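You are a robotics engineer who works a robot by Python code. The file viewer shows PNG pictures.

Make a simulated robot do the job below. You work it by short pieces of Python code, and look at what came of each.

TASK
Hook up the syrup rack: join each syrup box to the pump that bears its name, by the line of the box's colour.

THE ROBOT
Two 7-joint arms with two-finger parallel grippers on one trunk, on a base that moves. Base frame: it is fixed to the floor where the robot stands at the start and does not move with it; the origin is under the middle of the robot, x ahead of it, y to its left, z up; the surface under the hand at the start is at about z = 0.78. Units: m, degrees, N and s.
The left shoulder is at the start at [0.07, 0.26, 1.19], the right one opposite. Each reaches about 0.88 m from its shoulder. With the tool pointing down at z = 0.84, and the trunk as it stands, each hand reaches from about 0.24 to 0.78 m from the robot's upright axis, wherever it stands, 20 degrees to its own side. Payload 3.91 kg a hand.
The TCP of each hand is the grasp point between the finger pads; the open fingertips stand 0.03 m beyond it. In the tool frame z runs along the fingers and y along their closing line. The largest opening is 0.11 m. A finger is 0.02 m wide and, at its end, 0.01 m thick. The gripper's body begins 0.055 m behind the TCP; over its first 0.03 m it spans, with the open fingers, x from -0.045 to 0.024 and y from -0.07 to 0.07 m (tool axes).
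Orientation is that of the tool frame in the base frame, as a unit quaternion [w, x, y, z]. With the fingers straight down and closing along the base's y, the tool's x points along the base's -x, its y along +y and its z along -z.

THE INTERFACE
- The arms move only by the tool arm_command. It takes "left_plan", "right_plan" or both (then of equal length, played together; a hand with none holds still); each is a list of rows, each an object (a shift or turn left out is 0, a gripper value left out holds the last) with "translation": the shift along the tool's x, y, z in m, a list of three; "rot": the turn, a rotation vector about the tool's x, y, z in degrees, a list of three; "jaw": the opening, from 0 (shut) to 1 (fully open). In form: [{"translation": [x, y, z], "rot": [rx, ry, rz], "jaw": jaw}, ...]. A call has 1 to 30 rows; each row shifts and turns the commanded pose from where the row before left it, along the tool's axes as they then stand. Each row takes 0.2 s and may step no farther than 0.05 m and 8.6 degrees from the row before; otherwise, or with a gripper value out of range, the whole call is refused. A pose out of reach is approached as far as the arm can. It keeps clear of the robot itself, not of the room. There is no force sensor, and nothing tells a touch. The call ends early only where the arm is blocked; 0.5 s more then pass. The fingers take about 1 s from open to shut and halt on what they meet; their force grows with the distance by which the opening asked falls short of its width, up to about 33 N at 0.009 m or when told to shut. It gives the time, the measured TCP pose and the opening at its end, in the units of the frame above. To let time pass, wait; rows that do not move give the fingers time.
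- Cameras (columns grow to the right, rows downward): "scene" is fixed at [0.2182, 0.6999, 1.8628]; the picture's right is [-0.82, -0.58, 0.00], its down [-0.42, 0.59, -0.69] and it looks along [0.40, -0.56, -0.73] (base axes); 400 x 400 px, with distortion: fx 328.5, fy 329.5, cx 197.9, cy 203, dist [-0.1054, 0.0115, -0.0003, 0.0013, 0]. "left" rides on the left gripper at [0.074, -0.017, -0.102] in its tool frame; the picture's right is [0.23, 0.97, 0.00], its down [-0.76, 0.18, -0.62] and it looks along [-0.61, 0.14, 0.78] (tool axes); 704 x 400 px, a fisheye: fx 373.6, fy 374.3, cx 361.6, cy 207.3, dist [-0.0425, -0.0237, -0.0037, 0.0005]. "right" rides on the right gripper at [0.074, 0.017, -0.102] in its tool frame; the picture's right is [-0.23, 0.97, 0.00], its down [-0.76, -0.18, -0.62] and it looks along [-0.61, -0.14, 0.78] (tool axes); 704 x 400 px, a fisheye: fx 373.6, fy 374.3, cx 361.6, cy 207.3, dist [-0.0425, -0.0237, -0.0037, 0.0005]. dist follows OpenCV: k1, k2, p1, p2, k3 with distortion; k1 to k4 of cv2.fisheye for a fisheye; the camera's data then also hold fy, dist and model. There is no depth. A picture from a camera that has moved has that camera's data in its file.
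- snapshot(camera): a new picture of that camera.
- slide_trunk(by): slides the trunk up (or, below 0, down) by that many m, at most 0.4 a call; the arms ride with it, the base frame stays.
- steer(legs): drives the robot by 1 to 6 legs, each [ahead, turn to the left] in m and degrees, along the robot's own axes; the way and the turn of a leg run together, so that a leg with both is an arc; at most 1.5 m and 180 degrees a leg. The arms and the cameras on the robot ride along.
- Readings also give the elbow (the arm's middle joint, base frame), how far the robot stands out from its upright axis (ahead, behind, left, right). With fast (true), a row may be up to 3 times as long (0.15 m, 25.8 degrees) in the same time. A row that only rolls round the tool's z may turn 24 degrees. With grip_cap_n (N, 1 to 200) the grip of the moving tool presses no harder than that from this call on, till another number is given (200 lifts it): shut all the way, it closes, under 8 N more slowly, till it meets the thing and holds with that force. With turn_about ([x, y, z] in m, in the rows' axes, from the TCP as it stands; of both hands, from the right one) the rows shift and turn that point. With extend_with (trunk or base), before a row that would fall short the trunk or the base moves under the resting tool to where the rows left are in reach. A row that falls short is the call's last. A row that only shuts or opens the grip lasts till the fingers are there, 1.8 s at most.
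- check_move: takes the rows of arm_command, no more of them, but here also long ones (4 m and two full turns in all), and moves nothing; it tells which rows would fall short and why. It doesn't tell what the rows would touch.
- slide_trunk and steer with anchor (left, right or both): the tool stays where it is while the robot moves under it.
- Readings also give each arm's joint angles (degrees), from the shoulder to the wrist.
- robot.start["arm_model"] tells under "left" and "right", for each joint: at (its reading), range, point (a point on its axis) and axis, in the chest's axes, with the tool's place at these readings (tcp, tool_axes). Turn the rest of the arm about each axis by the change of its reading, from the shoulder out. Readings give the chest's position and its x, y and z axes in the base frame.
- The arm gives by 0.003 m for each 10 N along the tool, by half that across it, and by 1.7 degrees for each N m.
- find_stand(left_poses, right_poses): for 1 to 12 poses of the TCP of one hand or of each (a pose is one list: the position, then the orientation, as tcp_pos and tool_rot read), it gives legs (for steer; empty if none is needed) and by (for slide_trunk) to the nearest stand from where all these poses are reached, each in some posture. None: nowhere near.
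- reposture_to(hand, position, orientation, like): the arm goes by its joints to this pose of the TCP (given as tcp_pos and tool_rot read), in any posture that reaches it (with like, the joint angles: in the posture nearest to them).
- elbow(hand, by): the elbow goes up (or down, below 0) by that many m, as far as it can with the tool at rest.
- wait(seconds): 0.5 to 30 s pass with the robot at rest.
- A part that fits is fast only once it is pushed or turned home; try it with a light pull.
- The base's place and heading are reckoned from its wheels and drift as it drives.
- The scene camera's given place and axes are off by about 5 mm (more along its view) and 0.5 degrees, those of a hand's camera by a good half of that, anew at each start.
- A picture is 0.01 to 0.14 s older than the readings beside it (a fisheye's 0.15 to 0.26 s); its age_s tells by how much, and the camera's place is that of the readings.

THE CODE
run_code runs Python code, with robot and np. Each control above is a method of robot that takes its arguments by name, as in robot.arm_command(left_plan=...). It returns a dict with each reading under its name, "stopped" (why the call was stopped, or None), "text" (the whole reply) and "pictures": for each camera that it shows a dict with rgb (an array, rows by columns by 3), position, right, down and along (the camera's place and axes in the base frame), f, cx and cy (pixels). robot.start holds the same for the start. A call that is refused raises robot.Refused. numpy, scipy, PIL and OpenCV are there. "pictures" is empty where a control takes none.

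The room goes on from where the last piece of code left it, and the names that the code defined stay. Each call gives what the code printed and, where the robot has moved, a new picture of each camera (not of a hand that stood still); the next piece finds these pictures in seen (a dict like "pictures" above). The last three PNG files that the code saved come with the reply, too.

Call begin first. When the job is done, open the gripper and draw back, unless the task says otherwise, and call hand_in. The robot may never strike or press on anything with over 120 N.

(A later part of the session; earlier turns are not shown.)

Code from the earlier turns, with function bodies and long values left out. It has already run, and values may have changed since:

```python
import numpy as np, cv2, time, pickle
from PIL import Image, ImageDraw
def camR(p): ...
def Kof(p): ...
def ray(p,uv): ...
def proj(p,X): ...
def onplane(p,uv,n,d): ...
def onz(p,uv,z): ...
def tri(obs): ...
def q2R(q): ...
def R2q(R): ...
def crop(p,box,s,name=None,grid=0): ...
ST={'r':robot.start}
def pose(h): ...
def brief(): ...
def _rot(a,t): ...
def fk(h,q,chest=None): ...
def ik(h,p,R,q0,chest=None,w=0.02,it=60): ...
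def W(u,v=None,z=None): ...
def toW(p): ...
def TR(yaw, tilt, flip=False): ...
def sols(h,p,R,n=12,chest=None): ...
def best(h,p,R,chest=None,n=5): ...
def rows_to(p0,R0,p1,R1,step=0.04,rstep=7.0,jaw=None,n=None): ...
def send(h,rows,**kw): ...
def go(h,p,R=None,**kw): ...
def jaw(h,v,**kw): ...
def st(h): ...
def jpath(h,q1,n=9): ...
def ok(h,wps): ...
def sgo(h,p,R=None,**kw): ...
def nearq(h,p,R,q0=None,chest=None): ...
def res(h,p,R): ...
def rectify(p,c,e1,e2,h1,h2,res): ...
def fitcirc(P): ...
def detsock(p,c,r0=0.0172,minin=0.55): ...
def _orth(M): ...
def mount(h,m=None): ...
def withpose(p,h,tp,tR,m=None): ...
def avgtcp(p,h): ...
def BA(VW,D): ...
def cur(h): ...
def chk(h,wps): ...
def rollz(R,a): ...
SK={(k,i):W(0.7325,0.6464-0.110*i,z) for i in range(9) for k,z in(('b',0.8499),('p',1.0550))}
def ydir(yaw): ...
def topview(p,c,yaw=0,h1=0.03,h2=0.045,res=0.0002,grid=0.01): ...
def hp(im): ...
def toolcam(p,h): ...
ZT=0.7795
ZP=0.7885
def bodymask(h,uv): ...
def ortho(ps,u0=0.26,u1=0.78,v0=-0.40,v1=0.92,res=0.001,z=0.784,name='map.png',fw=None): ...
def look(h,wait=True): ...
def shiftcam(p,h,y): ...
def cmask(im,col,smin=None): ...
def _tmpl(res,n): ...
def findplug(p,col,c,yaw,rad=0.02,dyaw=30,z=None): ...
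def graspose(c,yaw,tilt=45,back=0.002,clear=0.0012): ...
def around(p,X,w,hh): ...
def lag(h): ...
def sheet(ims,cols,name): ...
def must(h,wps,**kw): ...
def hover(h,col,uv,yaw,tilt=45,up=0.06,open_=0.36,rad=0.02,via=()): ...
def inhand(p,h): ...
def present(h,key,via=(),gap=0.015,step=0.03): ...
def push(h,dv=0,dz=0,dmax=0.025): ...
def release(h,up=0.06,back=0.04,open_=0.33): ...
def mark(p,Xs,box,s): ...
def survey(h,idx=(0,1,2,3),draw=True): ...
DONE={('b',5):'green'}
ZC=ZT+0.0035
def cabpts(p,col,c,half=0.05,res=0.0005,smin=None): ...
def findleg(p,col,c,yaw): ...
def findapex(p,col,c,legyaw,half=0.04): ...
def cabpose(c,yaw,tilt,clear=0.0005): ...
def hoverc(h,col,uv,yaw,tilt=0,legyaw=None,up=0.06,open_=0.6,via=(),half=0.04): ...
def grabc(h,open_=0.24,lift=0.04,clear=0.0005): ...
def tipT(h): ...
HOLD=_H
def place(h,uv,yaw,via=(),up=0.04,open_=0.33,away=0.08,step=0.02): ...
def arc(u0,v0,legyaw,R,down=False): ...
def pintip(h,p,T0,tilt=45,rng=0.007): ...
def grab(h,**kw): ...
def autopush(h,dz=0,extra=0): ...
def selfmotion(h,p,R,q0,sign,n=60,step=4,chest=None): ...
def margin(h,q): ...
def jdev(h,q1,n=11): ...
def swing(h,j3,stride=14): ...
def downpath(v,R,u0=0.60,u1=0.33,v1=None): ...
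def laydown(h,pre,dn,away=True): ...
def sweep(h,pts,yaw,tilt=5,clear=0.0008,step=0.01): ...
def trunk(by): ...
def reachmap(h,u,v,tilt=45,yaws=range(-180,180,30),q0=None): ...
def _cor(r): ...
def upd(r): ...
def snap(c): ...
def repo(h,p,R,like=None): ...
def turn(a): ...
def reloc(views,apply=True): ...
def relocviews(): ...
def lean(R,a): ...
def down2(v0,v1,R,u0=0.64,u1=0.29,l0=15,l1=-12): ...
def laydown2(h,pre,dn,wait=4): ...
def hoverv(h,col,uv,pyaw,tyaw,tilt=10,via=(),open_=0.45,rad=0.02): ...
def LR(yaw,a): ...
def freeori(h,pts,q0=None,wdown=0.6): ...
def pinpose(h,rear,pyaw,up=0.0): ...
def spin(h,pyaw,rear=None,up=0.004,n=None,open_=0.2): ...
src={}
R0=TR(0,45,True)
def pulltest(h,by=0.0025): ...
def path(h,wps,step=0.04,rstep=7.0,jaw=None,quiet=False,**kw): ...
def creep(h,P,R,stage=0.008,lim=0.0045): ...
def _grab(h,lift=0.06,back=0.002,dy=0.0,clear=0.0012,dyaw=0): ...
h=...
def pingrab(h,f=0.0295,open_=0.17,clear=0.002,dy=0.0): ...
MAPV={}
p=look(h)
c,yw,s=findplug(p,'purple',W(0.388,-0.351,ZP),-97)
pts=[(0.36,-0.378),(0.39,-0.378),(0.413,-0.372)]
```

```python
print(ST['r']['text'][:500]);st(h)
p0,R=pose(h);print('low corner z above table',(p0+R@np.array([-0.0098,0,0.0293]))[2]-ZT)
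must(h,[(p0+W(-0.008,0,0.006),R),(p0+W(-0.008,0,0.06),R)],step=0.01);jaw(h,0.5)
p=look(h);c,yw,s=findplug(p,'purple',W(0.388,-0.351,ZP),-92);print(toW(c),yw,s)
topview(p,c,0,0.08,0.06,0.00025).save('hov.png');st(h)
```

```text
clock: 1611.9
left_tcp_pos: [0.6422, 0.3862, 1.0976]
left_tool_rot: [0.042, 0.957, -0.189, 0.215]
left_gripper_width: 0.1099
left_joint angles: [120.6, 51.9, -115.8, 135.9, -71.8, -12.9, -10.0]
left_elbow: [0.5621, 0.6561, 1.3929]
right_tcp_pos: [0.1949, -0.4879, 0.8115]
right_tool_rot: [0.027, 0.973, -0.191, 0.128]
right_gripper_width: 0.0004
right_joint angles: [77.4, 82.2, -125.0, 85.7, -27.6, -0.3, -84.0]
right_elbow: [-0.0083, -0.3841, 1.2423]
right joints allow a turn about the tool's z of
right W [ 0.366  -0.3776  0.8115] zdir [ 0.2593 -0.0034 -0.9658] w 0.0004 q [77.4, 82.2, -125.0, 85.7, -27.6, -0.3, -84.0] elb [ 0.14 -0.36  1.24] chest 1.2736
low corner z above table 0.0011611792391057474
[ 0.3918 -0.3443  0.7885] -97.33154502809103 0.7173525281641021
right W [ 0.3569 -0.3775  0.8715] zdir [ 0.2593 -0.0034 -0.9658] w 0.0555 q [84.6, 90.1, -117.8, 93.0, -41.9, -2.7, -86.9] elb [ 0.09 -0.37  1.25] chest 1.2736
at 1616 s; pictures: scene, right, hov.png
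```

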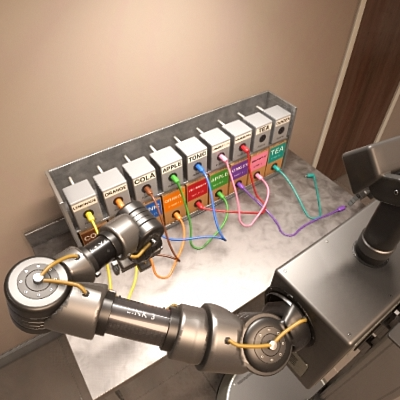

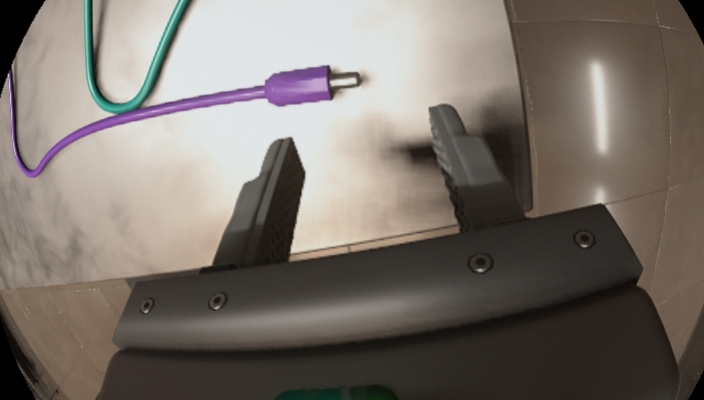

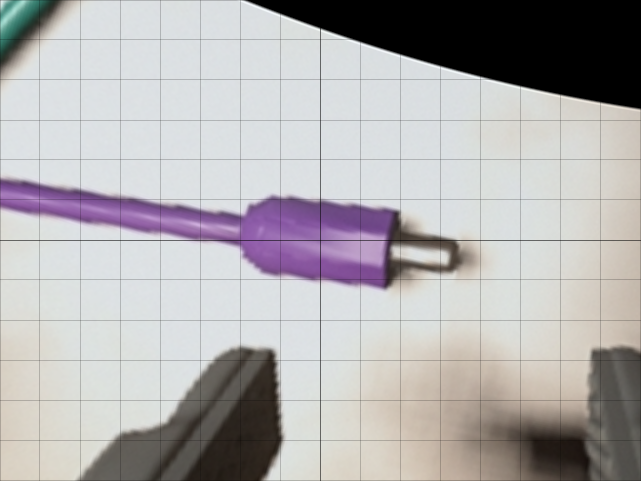

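```python
V=[p]
must(h,[(W(0.32,-0.345,0.85),TR(0,55,True))],jaw=0.9,step=0.02);V.append(look(h))
must(h,[(W(0.42,-0.33,0.90),TR(0,5,True))],jaw=0.9,step=0.02);V.append(look(h))
ims=[]
for q in V:
    x,y=proj(q,c[None])[0];box=(int(x)-90,int(y)-45,int(x)+60,int(y)+45);ims.append(crop(q,box,5,grid=10));print(box)
sheet(ims,2,'a.png');Image.fromarray(V[1]['rgb']).save('b.png');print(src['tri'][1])
```

```text
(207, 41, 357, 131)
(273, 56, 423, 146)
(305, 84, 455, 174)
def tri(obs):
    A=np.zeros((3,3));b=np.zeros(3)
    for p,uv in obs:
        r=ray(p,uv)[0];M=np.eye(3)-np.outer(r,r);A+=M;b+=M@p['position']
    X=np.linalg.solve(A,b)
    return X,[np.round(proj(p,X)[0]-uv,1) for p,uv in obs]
at 1621 s; pictures: scene, right, a.png, b.png
```

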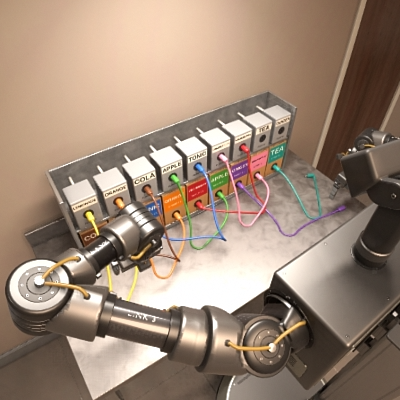

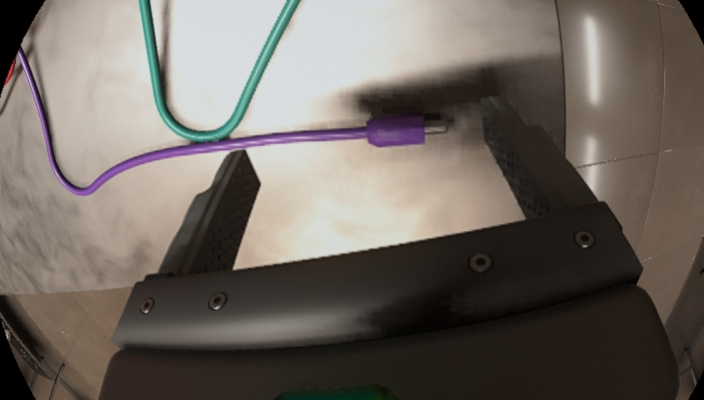

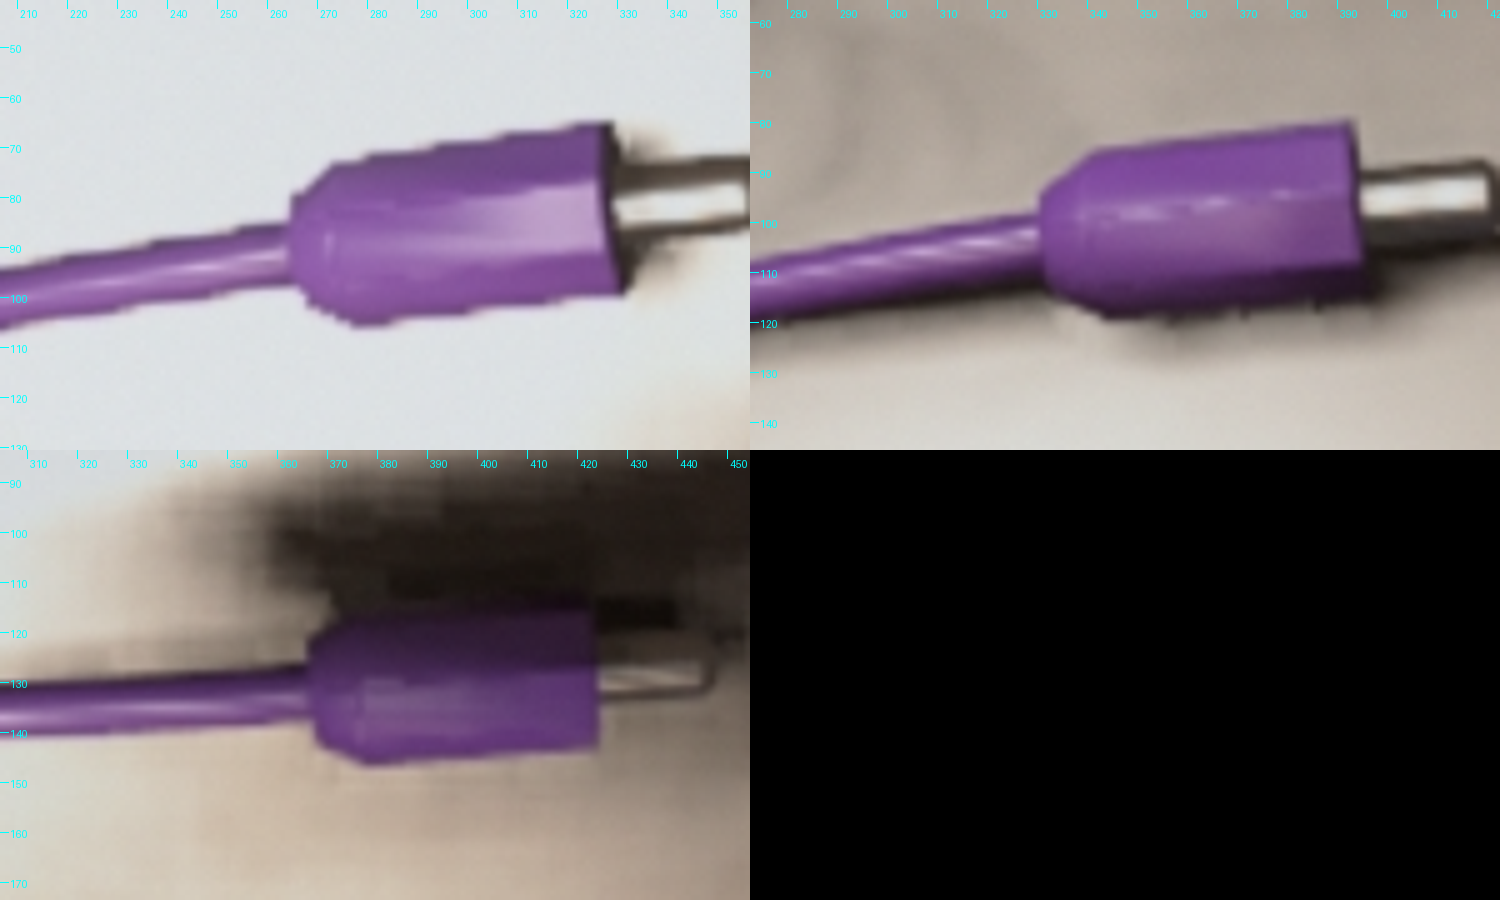

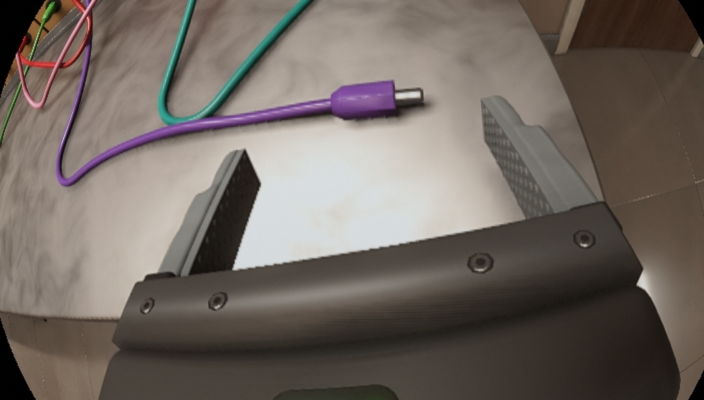

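```python
rear=tri([(V[0],(264.5,91)),(V[1],(330.5,105)),(V[2],(366.5,132))]);tip=tri([(V[0],(360,79)),(V[1],(423,96.5)),(V[2],(447.5,126.5))])
sh=tri([(V[0],(329,81.5)),(V[1],(395,98)),(V[2],(424,128))])
for x in(rear,sh,tip): print(toW(x[0]),x[1])
d=toW(tip[0]-rear[0]);print(np.linalg.norm(d),np.degrees(np.arcsin(d[2]/np.linalg.norm(d))),ZT,ZP)
```

```text
[ 0.3944 -0.3251  0.789 ] [array([ 0.5, -0.1]), array([ 0.3, -0.2]), array([-0.6,  0.3])]
[ 0.3897 -0.3623  0.789 ] [array([0.7, 0.4]), array([-0.4, -0.3]), array([-0.3, -0.2])]
[ 0.3874 -0.3784  0.7882] [array([-0.7,  0.3]), array([0.1, 0.1]), array([ 0.5, -0.2])]
0.05380974399690363 -0.8679546668718622 0.7795 0.7885
at 1621 s; pictures: none, as the robot has not moved
```

```python
p=hoverv(h,'purple',(0.392,-0.344),-97,-97,tilt=12,via=[(W(0.40,-0.35,0.90),TR(-50,8,True))]);st(h)
H=HOLD[h]
P,R=cabpose(H['c']+0.0295*ydir(H['pyaw']),H['yaw'],12,0.002);print(ok(h,[(P,R)]))
```

```text
plug [ 0.3922 -0.3427  0.7885] -97.1 0.8
right W [ 0.3897 -0.3615  0.8802] zdir [-0.0305 -0.2044 -0.9784] w 0.0495 q [78.8, 75.3, -103.0, 87.0, -70.5, -12.8, 20.3] elb [ 0.19 -0.35  1.24] chest 1.2696
True
at 1625 s; pictures: scene, right, hov.png
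```

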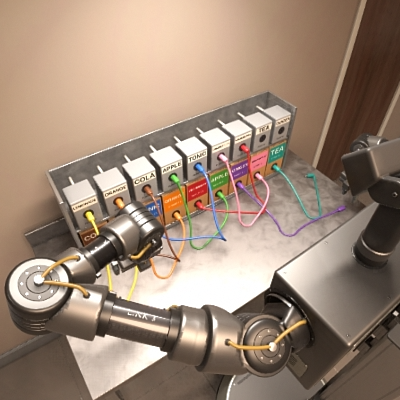

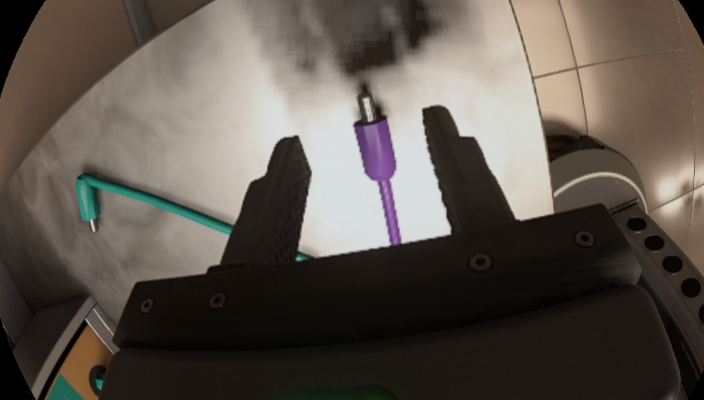

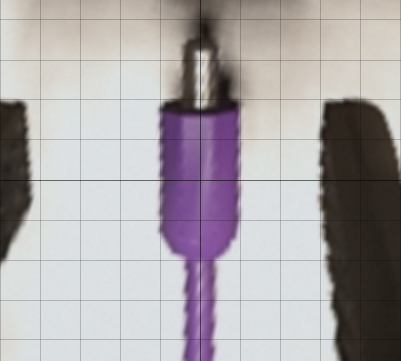

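```python
pingrab(h,f=0.0305)
if 0.005<ST['r']['right_gripper_width']<0.011:
    spin(h,-38)
    cc=toW(HOLD[h]['rear']+0.019*ydir(-38))
    p=hover(h,'purple',cc[:2],-38,open_=0.36,up=0.06);HOLD[h]['im'][0].save('hov.png');st(h)
```

```text
lag [-0.2 -0.8 -0.2] w 0.0072
plug [ 0.4212 -0.3216  0.7885] -75.9 0.79
right W [ 0.3952 -0.3275  0.8661] zdir [ 0.5546 -0.4374 -0.7079] w 0.0395 q [68.2, 84.4, -120.0, 112.2, -3.1, -53.6, -55.2] elb [ 0.12 -0.36  1.24] chest 1.2731
at 1639 s; pictures: scene, right, hov.png
```

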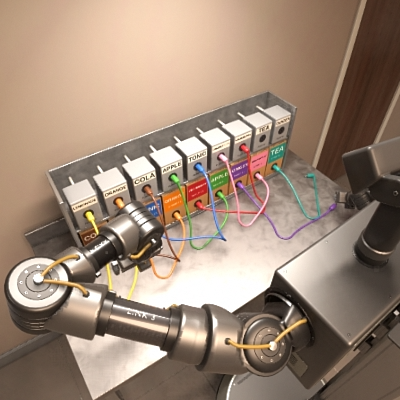

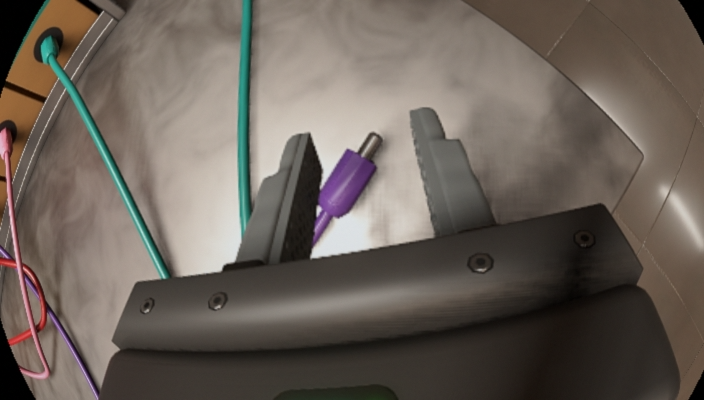

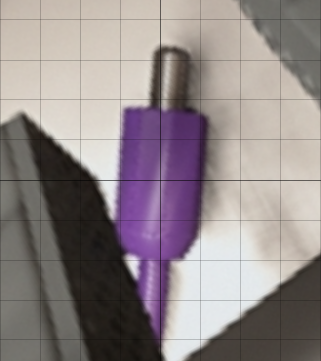

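```python
c=W(0.421,-0.323,ZP);q0=np.array(ST['r']['right_joint angles'])
for yw in (-65,-72,-80,-88):
    P,R=graspose(c,yw,45);q,e,m,PP=ik(h,P,R,q0);print(yw,ok(h,[(P+[0,0,0.06],R),(P,R)]),q.round(),round(e,4),m.round(),[toW(x).round(2) for x in PP[3:6]])
```

```text
-65 True [ 42.  65. -78.  97. -60. -67.   1.] 0.0 24.0 [array([ 0.2 , -0.31,  1.14]), array([ 0.37, -0.21,  1.01]), array([ 0.36, -0.19,  0.94])]
-72 True [ 54.  60. -92.  93. -73. -62.  23.] 0.0 11.0 [array([ 0.24, -0.29,  1.14]), array([ 0.41, -0.19,  1.01]), array([ 0.37, -0.18,  0.94])]
-80 True [  65.   54. -108.   88.  -78.  -53.   40.] 0.0 6.0 [array([ 0.29, -0.27,  1.16]), array([ 0.43, -0.17,  1.01]), array([ 0.39, -0.18,  0.94])]
-88 True [  70.   49. -116.   84.  -80.  -44.   49.] 0.0 4.0 [array([ 0.31, -0.25,  1.17]), array([ 0.46, -0.16,  1.01]), array([ 0.42, -0.17,  0.94])]
at 1639 s; pictures: scene
```

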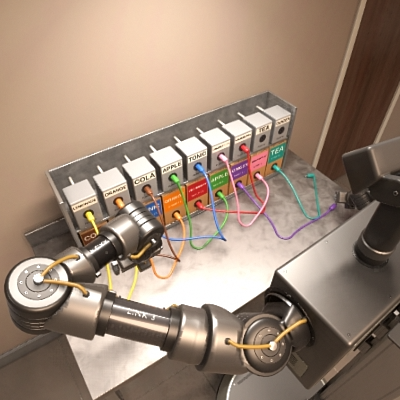

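```python
p=hover(h,'purple',(0.421,-0.323),-74,open_=0.34,up=0.055);st(h)
H=HOLD[h]
if H['score']>0.6 and -88<H['yaw']<-70:
    H['yaw']+=4;grab(h,lift=0.05)
else: H['im'][0].save('hov.png')
```

```text
plug [ 0.4198 -0.3222  0.7885] -80.5 0.84
right W [ 0.416  -0.3088  0.8644] zdir [ 0.1943 -0.6782 -0.7088] w 0.0376 q [74.9, 58.9, -113.8, 100.7, -83.2, -52.8, 40.6] elb [ 0.28 -0.29  1.2 ] chest 1.2713
grip w 0.0182 lag [-0.4 -0.1  0.2] centre in tool [-0.0014 -0.0008  0.0269] dyaw -0.9 score 0.74
lifted w 0.0182
tip [ 0.0212 -0.0002  0.0494] shift [-0.1 -0.9 -0.1]
at 1650 s; pictures: scene, right, grab.png
```

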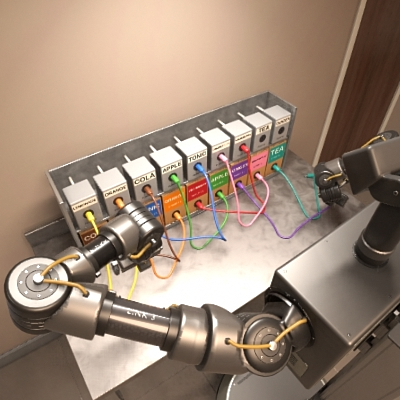

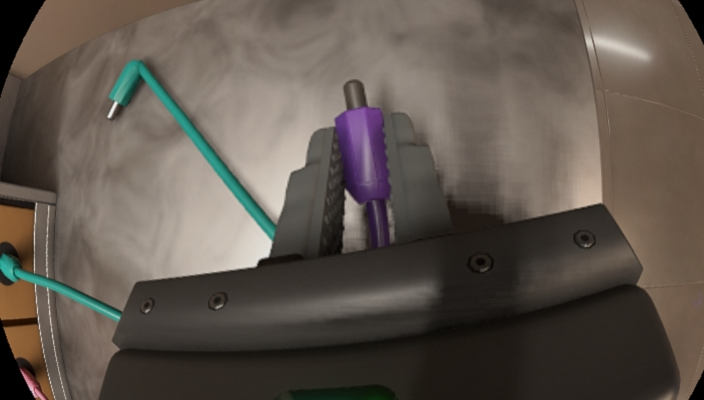

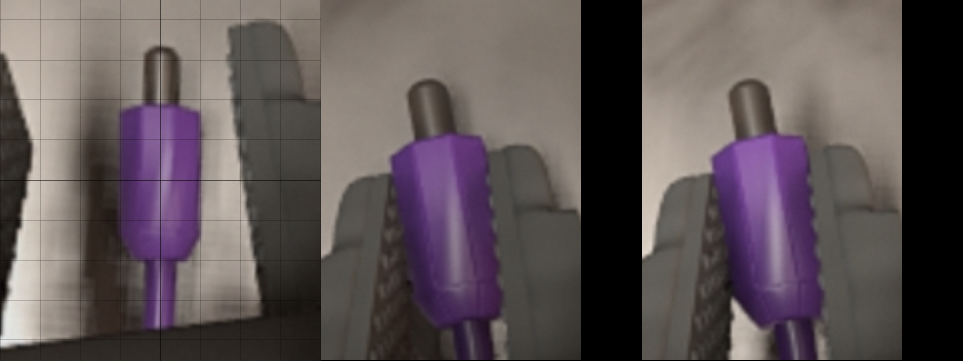

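```python
must(h,[(W(0.43,-0.32,0.90),TR(-40,45,True)),(W(0.46,-0.30,0.99),TR(-5,45,True))],step=0.02,rstep=5)
present(h,('p',8),via=[(W(0.55,-0.24,1.09),R0)],step=0.02)
print(ok(h,[(HOLD[h]['Pin']+W(0.027,0,0),R0)]));st(h)
```

```text
w 0.0182 lag [-1.  -0.7 -1.2] socket seen [-0.   0.4  0.9] tip-socket [-16.7  -0.8  -1.3]
True
right W [ 0.666  -0.2348  1.073 ] zdir [ 0.7046  0.0006 -0.7096] w 0.0182 q [97.0, 64.2, -103.3, 86.0, -41.3, -13.2, -70.9] elb [ 0.26 -0.31  1.29] chest 1.273
at 1657 s; pictures: scene, right, pre.png
```

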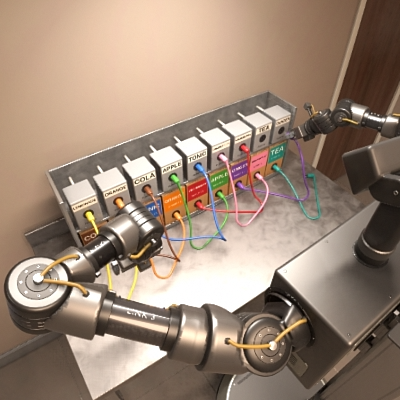

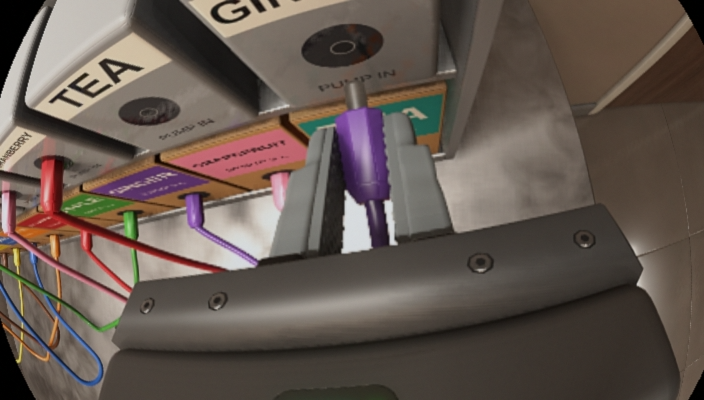

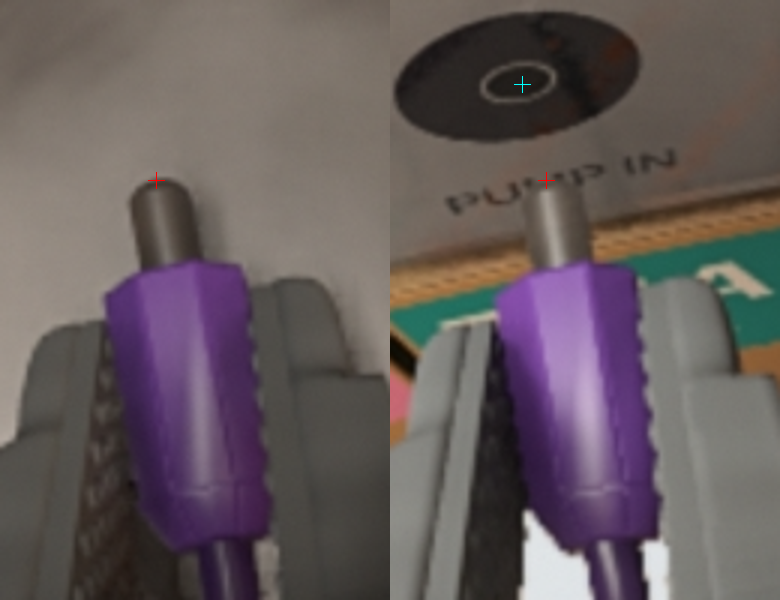

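```python
print(autopush(h,dz=0.0006))
```

```text
dv 0.9
at 10 mm lag [-0.8  0.7 -0.9]
pushed lag [-5.2  0.4 -0.7] depth 19.8 | pulled lag [ 2.8  0.7 -1.1] depth 19.6 w 0.0182
True
at 1664 s; pictures: scene, right, push.png
```

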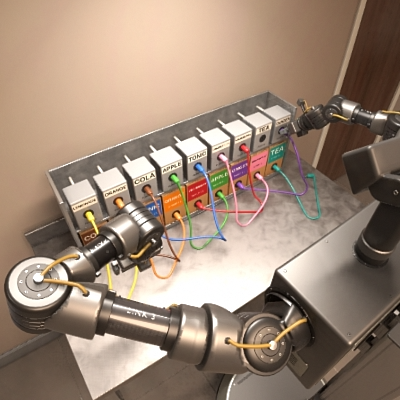

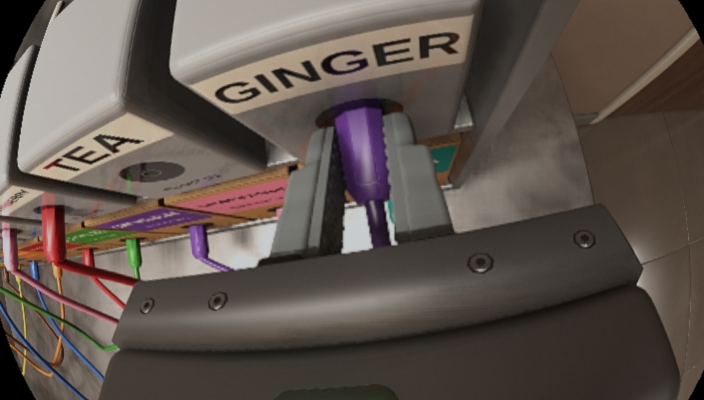

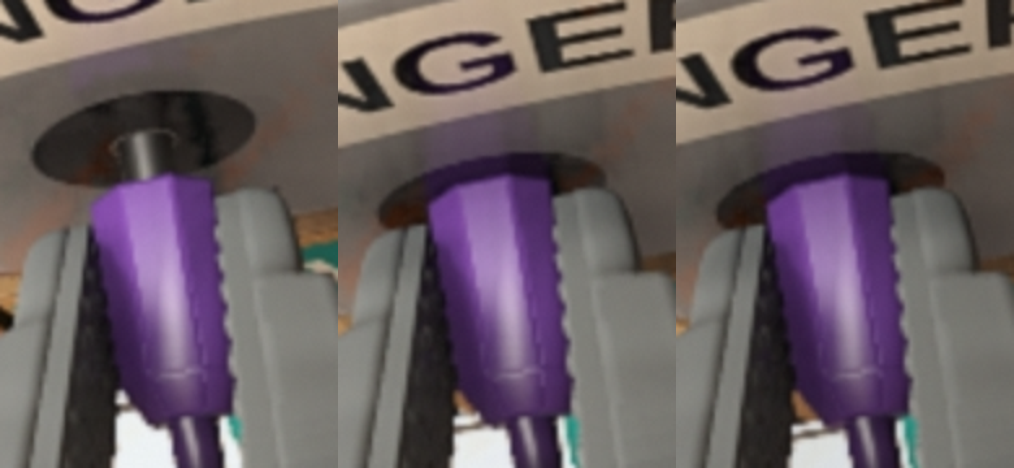

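```python
release(h)
MAPV={}
must(h,[(W(0.54,-0.33,1.10),TR(0,38,True)),(W(0.54,-0.37,1.0),TR(0,36,True))],jaw=1.0);MAPV[0]=look(h)
must(h,[(W(0.42,-0.30,1.03),TR(0,22,True))]);MAPV[1]=look(h)
ortho(list(MAPV.values()),v0=-0.5,v1=0.15,res=0.0007);st(h)
```

```text
right W [ 0.4209 -0.3012  1.0295] zdir [ 0.3786 -0.0037 -0.9256] w 0.1099 q [99.1, 90.3, -98.7, 110.6, -69.7, -8.0, -70.0] elb [ 0.09 -0.37  1.28] chest 1.277
at 1670 s; pictures: scene, right, map.png
```

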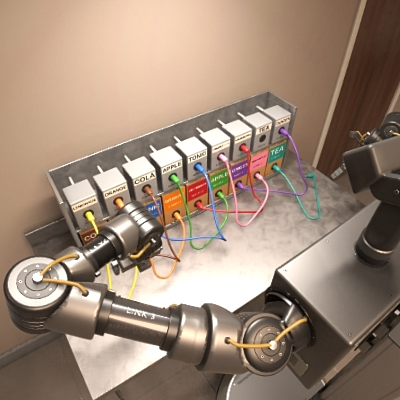

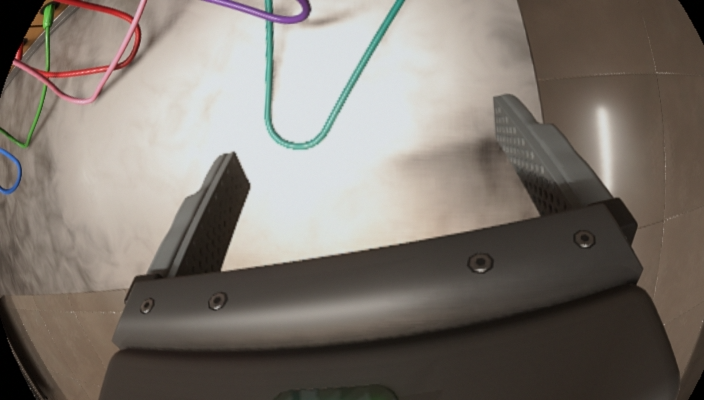

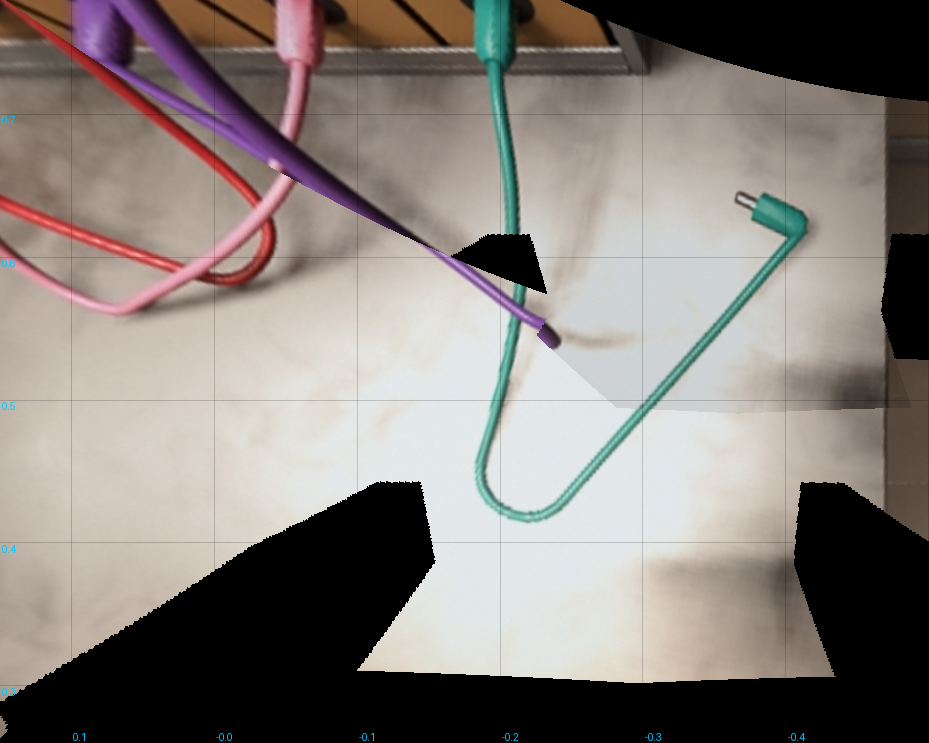

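```python
p=hoverc(h,'teal',(0.565,-0.365),-42,tilt=22,open_=0.4,via=[(W(0.48,-0.37,0.97),TR(-20,22,True))]);st(h)
```

```text
cable [ 0.5645 -0.3657  0.783 ] -41.8
right W [ 0.5629 -0.3605  0.869 ] zdir [ 0.2808 -0.2539 -0.9256] w 0.0445 q [79.4, 59.4, -108.1, 64.1, -48.7, -10.5, -40.2] elb [ 0.28 -0.29  1.22] chest 1.2712
at 1673 s; pictures: scene, right, hov.png
```

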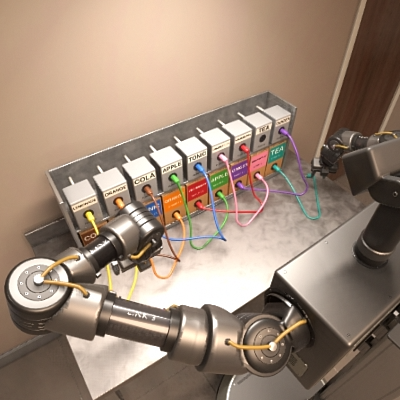

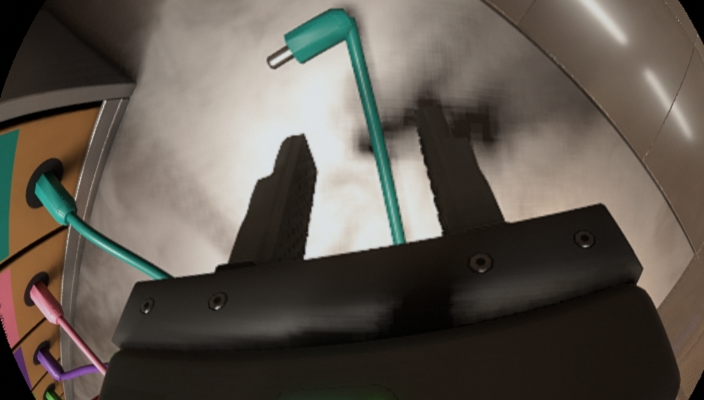

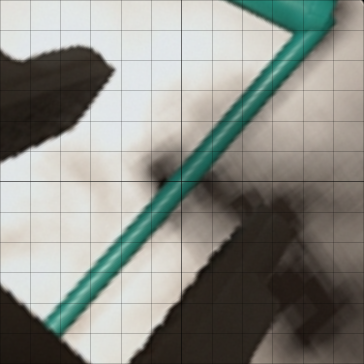

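```python
grabc(h,open_=0.2,lift=0.003)
w=[]
for s in (0.33,0.66,1.0):
    P,R=cabpose(W(0.5645+(0.525-0.5645)*s,-0.3657+(-0.318+0.3657)*s,ZC),-42-10*s,22,0.003);w.append((P,R))
must(h,w,step=0.01)
upd(robot.wait(seconds=1.0))
jaw(h,0.2)
p,R=cur(h);must(h,[(p+[0,0,0.05],R),(W(0.54,-0.37,0.93),TR(-20,40,True))],step=0.03,jaw=0.6)
p=look(h);ortho([p],u0=0.45,u1=0.75,v0=-0.5,v1=-0.15,res=0.0005)
```

```text
lag [ 0.5 -0.4  1.3] w 0.0063 0.0063
at 1685 s; pictures: scene, right, grab.png, map.png
```

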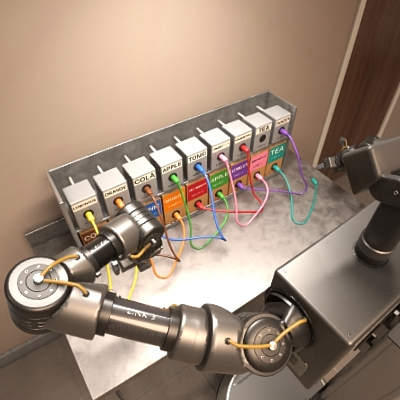

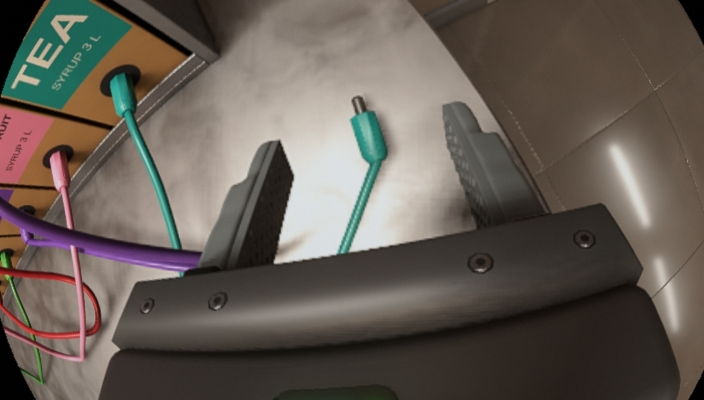

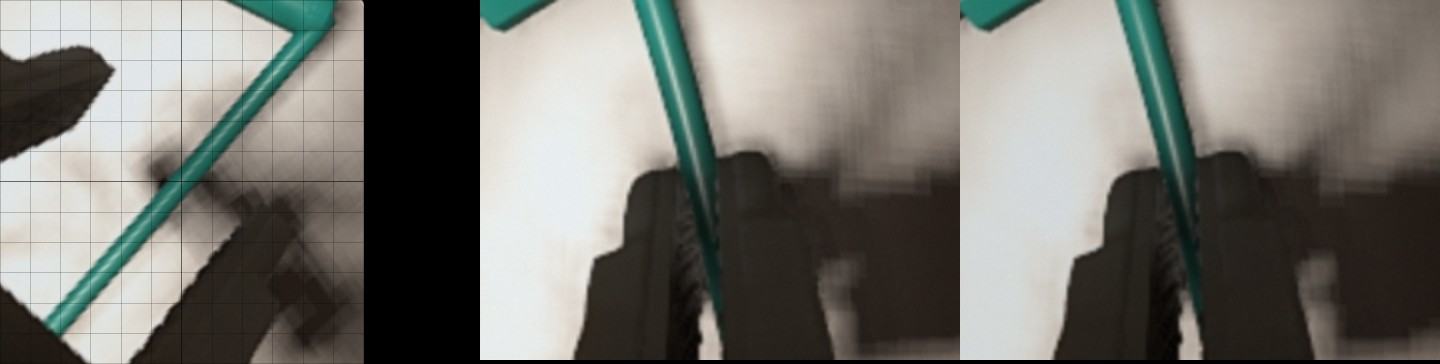

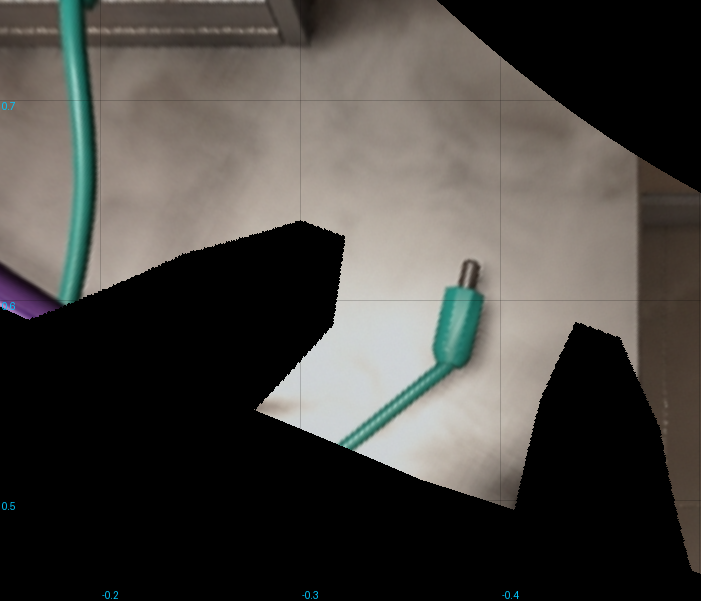

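```python
p=hover(h,'teal',(0.586,-0.379),-11,open_=0.33,up=0.055)
if HOLD[h]['score']>0.55 and abs(HOLD[h]['yaw']+11)<10:
    grab(h,lift=0.05)
else: HOLD[h]['im'][0].save('hov.png')
```

```text
plug [ 0.5883 -0.3781  0.7885] -14.4 0.85
grip w 0.0183 lag [1.9 0.6 0.1] centre in tool [-0.0031 -0.0011  0.025 ] dyaw -1.3 score 0.74
lifted w 0.0183
tip [0.0193 0.     0.0474] shift [-0.2 -0.7 -0.2]
at 1695 s; pictures: scene, right, grab.png
```

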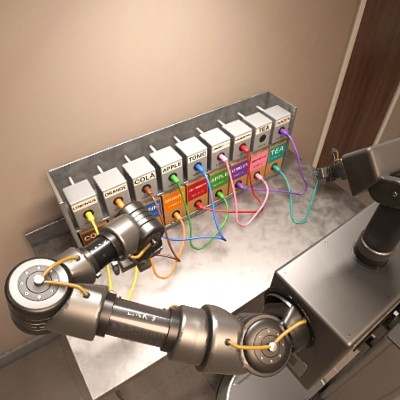

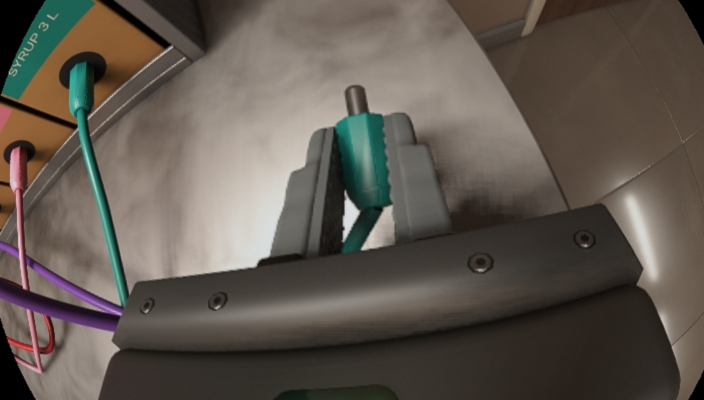

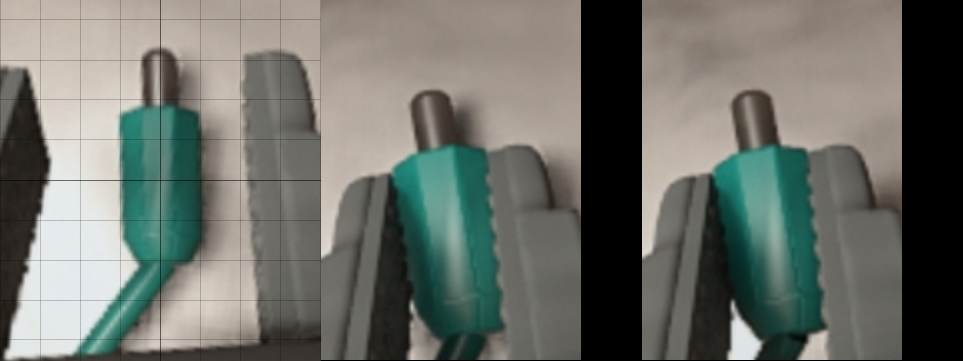

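```python
present(h,('p',7),via=[(W(0.53,-0.36,0.97),TR(-8,45,True)),(W(0.53,-0.26,1.09),R0),(W(0.56,-0.125,1.09),R0)],step=0.02)
print(ok(h,[(HOLD[h]['Pin']+W(0.027,0,0),R0)]));st(h)
```

```text
w 0.0183 lag [ 0.1 -1.   0.4] socket seen [0.  1.  0.4] tip-socket [-15.4  -1.1   0.4]
True
right W [ 0.6703 -0.1251  1.0757] zdir [ 0.709   0.0015 -0.7052] w 0.0183 q [92.6, 56.3, -94.7, 95.4, -50.3, -26.2, -58.3] elb [ 0.3  -0.28  1.28] chest 1.273
at 1702 s; pictures: scene, right, pre.png
```

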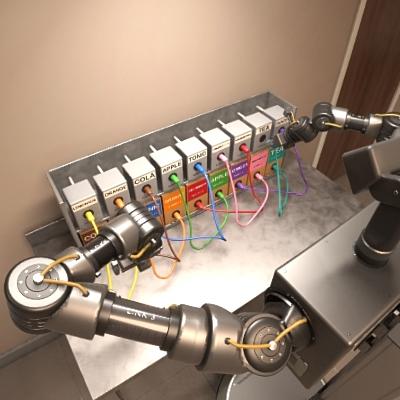

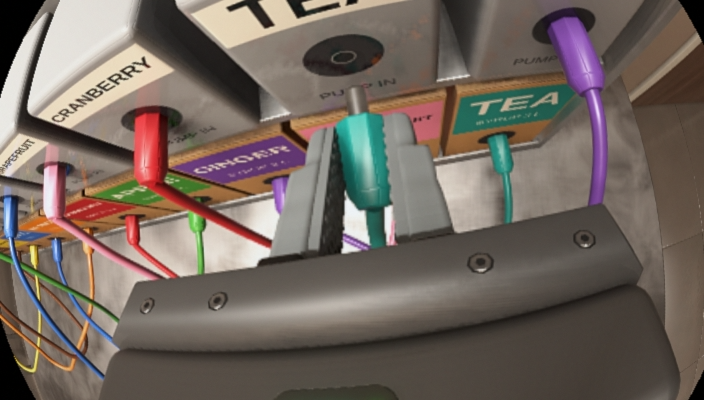

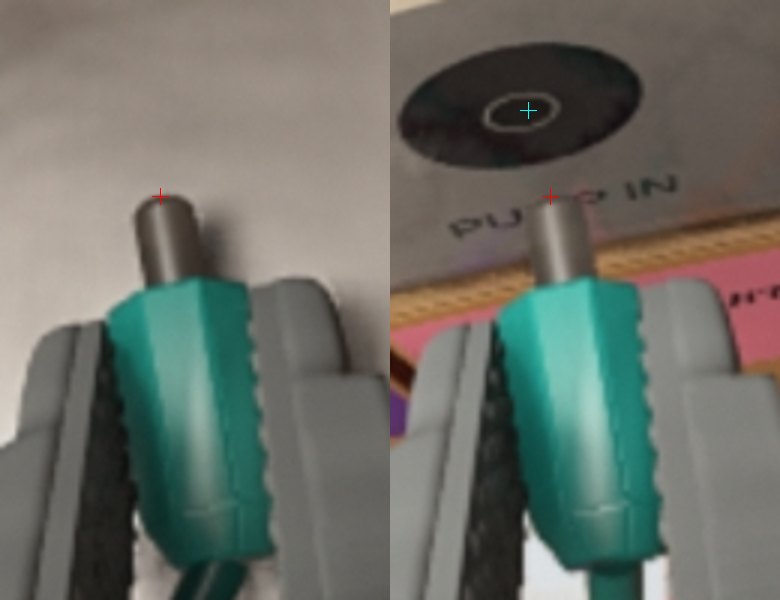

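```python
print(autopush(h,dz=-0.0002))
```

```text
dv 1.6
at 10 mm lag [-3.1 -0.  -0.5]
pushed lag [-5.8  0.1 -1.4] depth 19.2 | pulled lag [ 2.2  0.3 -1.8] depth 19.0 w 0.0183
True
at 1709 s; pictures: scene, right, push.png
```

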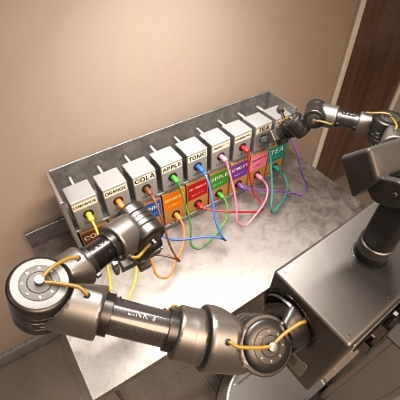

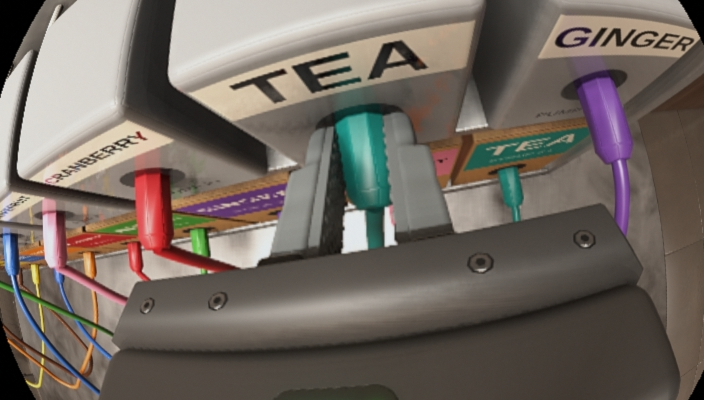

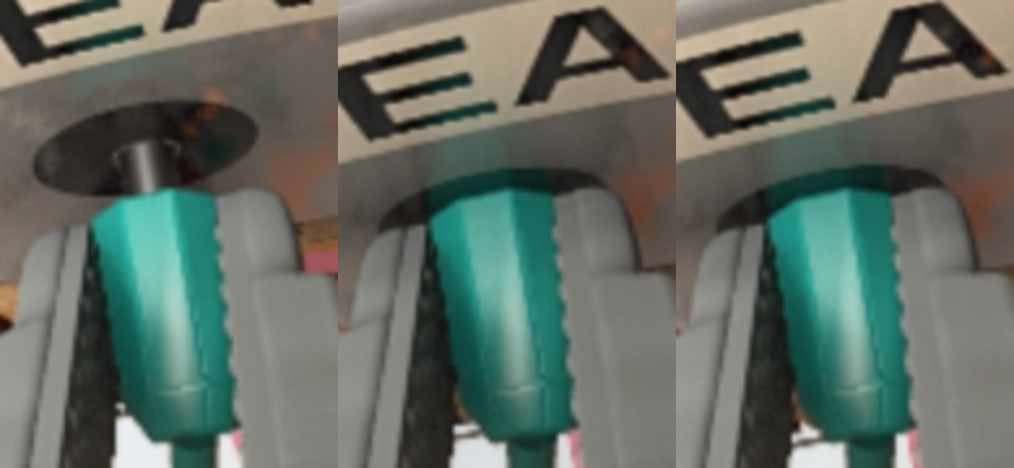

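```python
release(h)
FIN={}
for i in (8,7,6,5,4):
    v=0.6464-0.11*i
    must('right',[(W(0.62,v,1.14),TR(0,45,True))],jaw=1.0,step=0.03);FIN[('right',i)]=look('right')
must('right',[(W(0.55,0.10,1.14),TR(0,40,True)),(W(0.44,-0.15,1.12),TR(0,30,True))],step=0.04)
must('left',[(W(0.55,0.646,1.14),TR(0,40,True))],jaw=1.0,step=0.03)
for i in (0,1,2,3):
    v=0.6464-0.11*i
    must('left',[(W(0.62,v,1.14),TR(0,45,True))],jaw=1.0,step=0.03);FIN[('left',i)]=look('left')
ims=[]
for row in 'pb':
    for i in range(9):
        p=FIN[('left' if i<4 else 'right',i)]
        ims.append(topview(p,SK[(row,i)]+W(-0.018,0,0),0,0.022,0.04,0.00025))
sheet(ims,9,'a.png');print(DONE)
```

```text
{('b', 5): 'green', ('b', 2): 'blue', ('b', 3): 'orange', ('b', 4): 'red', ('b', 0): 'brown', ('b', 8): 'teal', ('b', 7): 'pink', ('b', 6): 'purple', ('p', 6): 'red', ('p', 3): 'green', ('p', 4): 'blue', ('b', 1): 'yellow', ('p', 0): 'yellow', ('p', 1): 'orange', ('p', 2): 'brown', ('p', 5): 'pink', ('p', 8): 'purple', ('p', 7): 'teal'}
at 1735 s; pictures: scene, right, left, a.png
```

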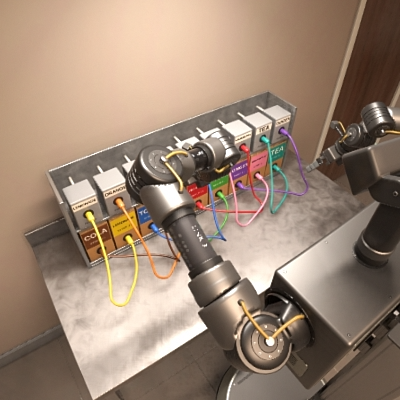

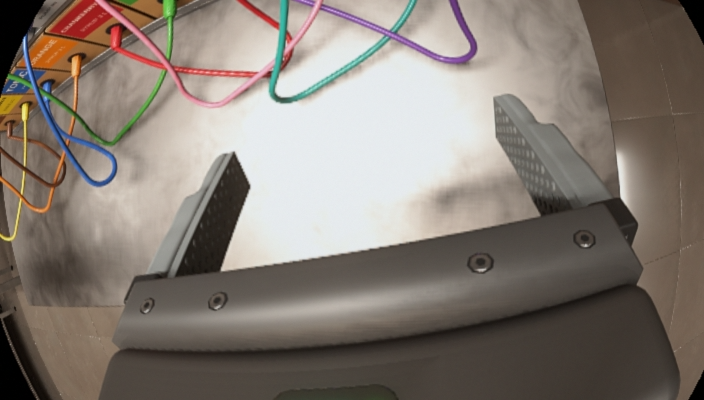

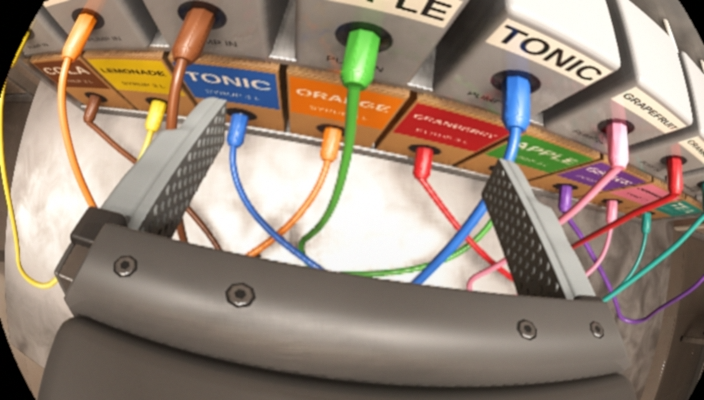

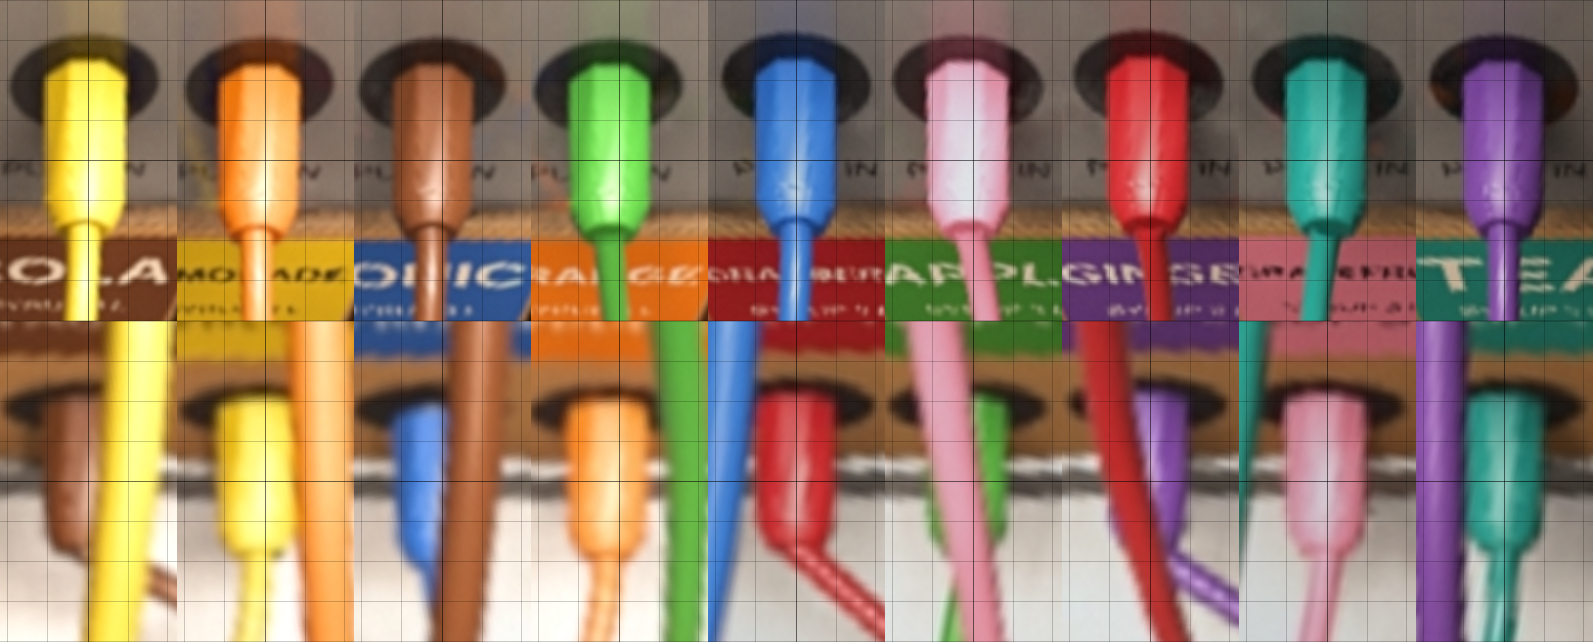

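```python
h='left';VB=[FIN[('left',3)],FIN[('left',1)]]
must(h,[(W(0.60,0.372,1.12),TR(0,35,True)),(W(0.60,0.372,1.06),TR(0,35,True))],jaw=0.45,step=0.02);VB.append(look(h))
ims=[]
for p in VB:
    for i in (1,2,3):
        x,y=proj(p,(SK[('b',i)]+W(-0.012,0,0))[None])[0];ims.append(crop(p,(int(x)-30,int(y)-30,int(x)+30,int(y)+30),6))
sheet(ims,3,'a.png')
```

```text
at 1738 s; pictures: scene, left, a.png
```

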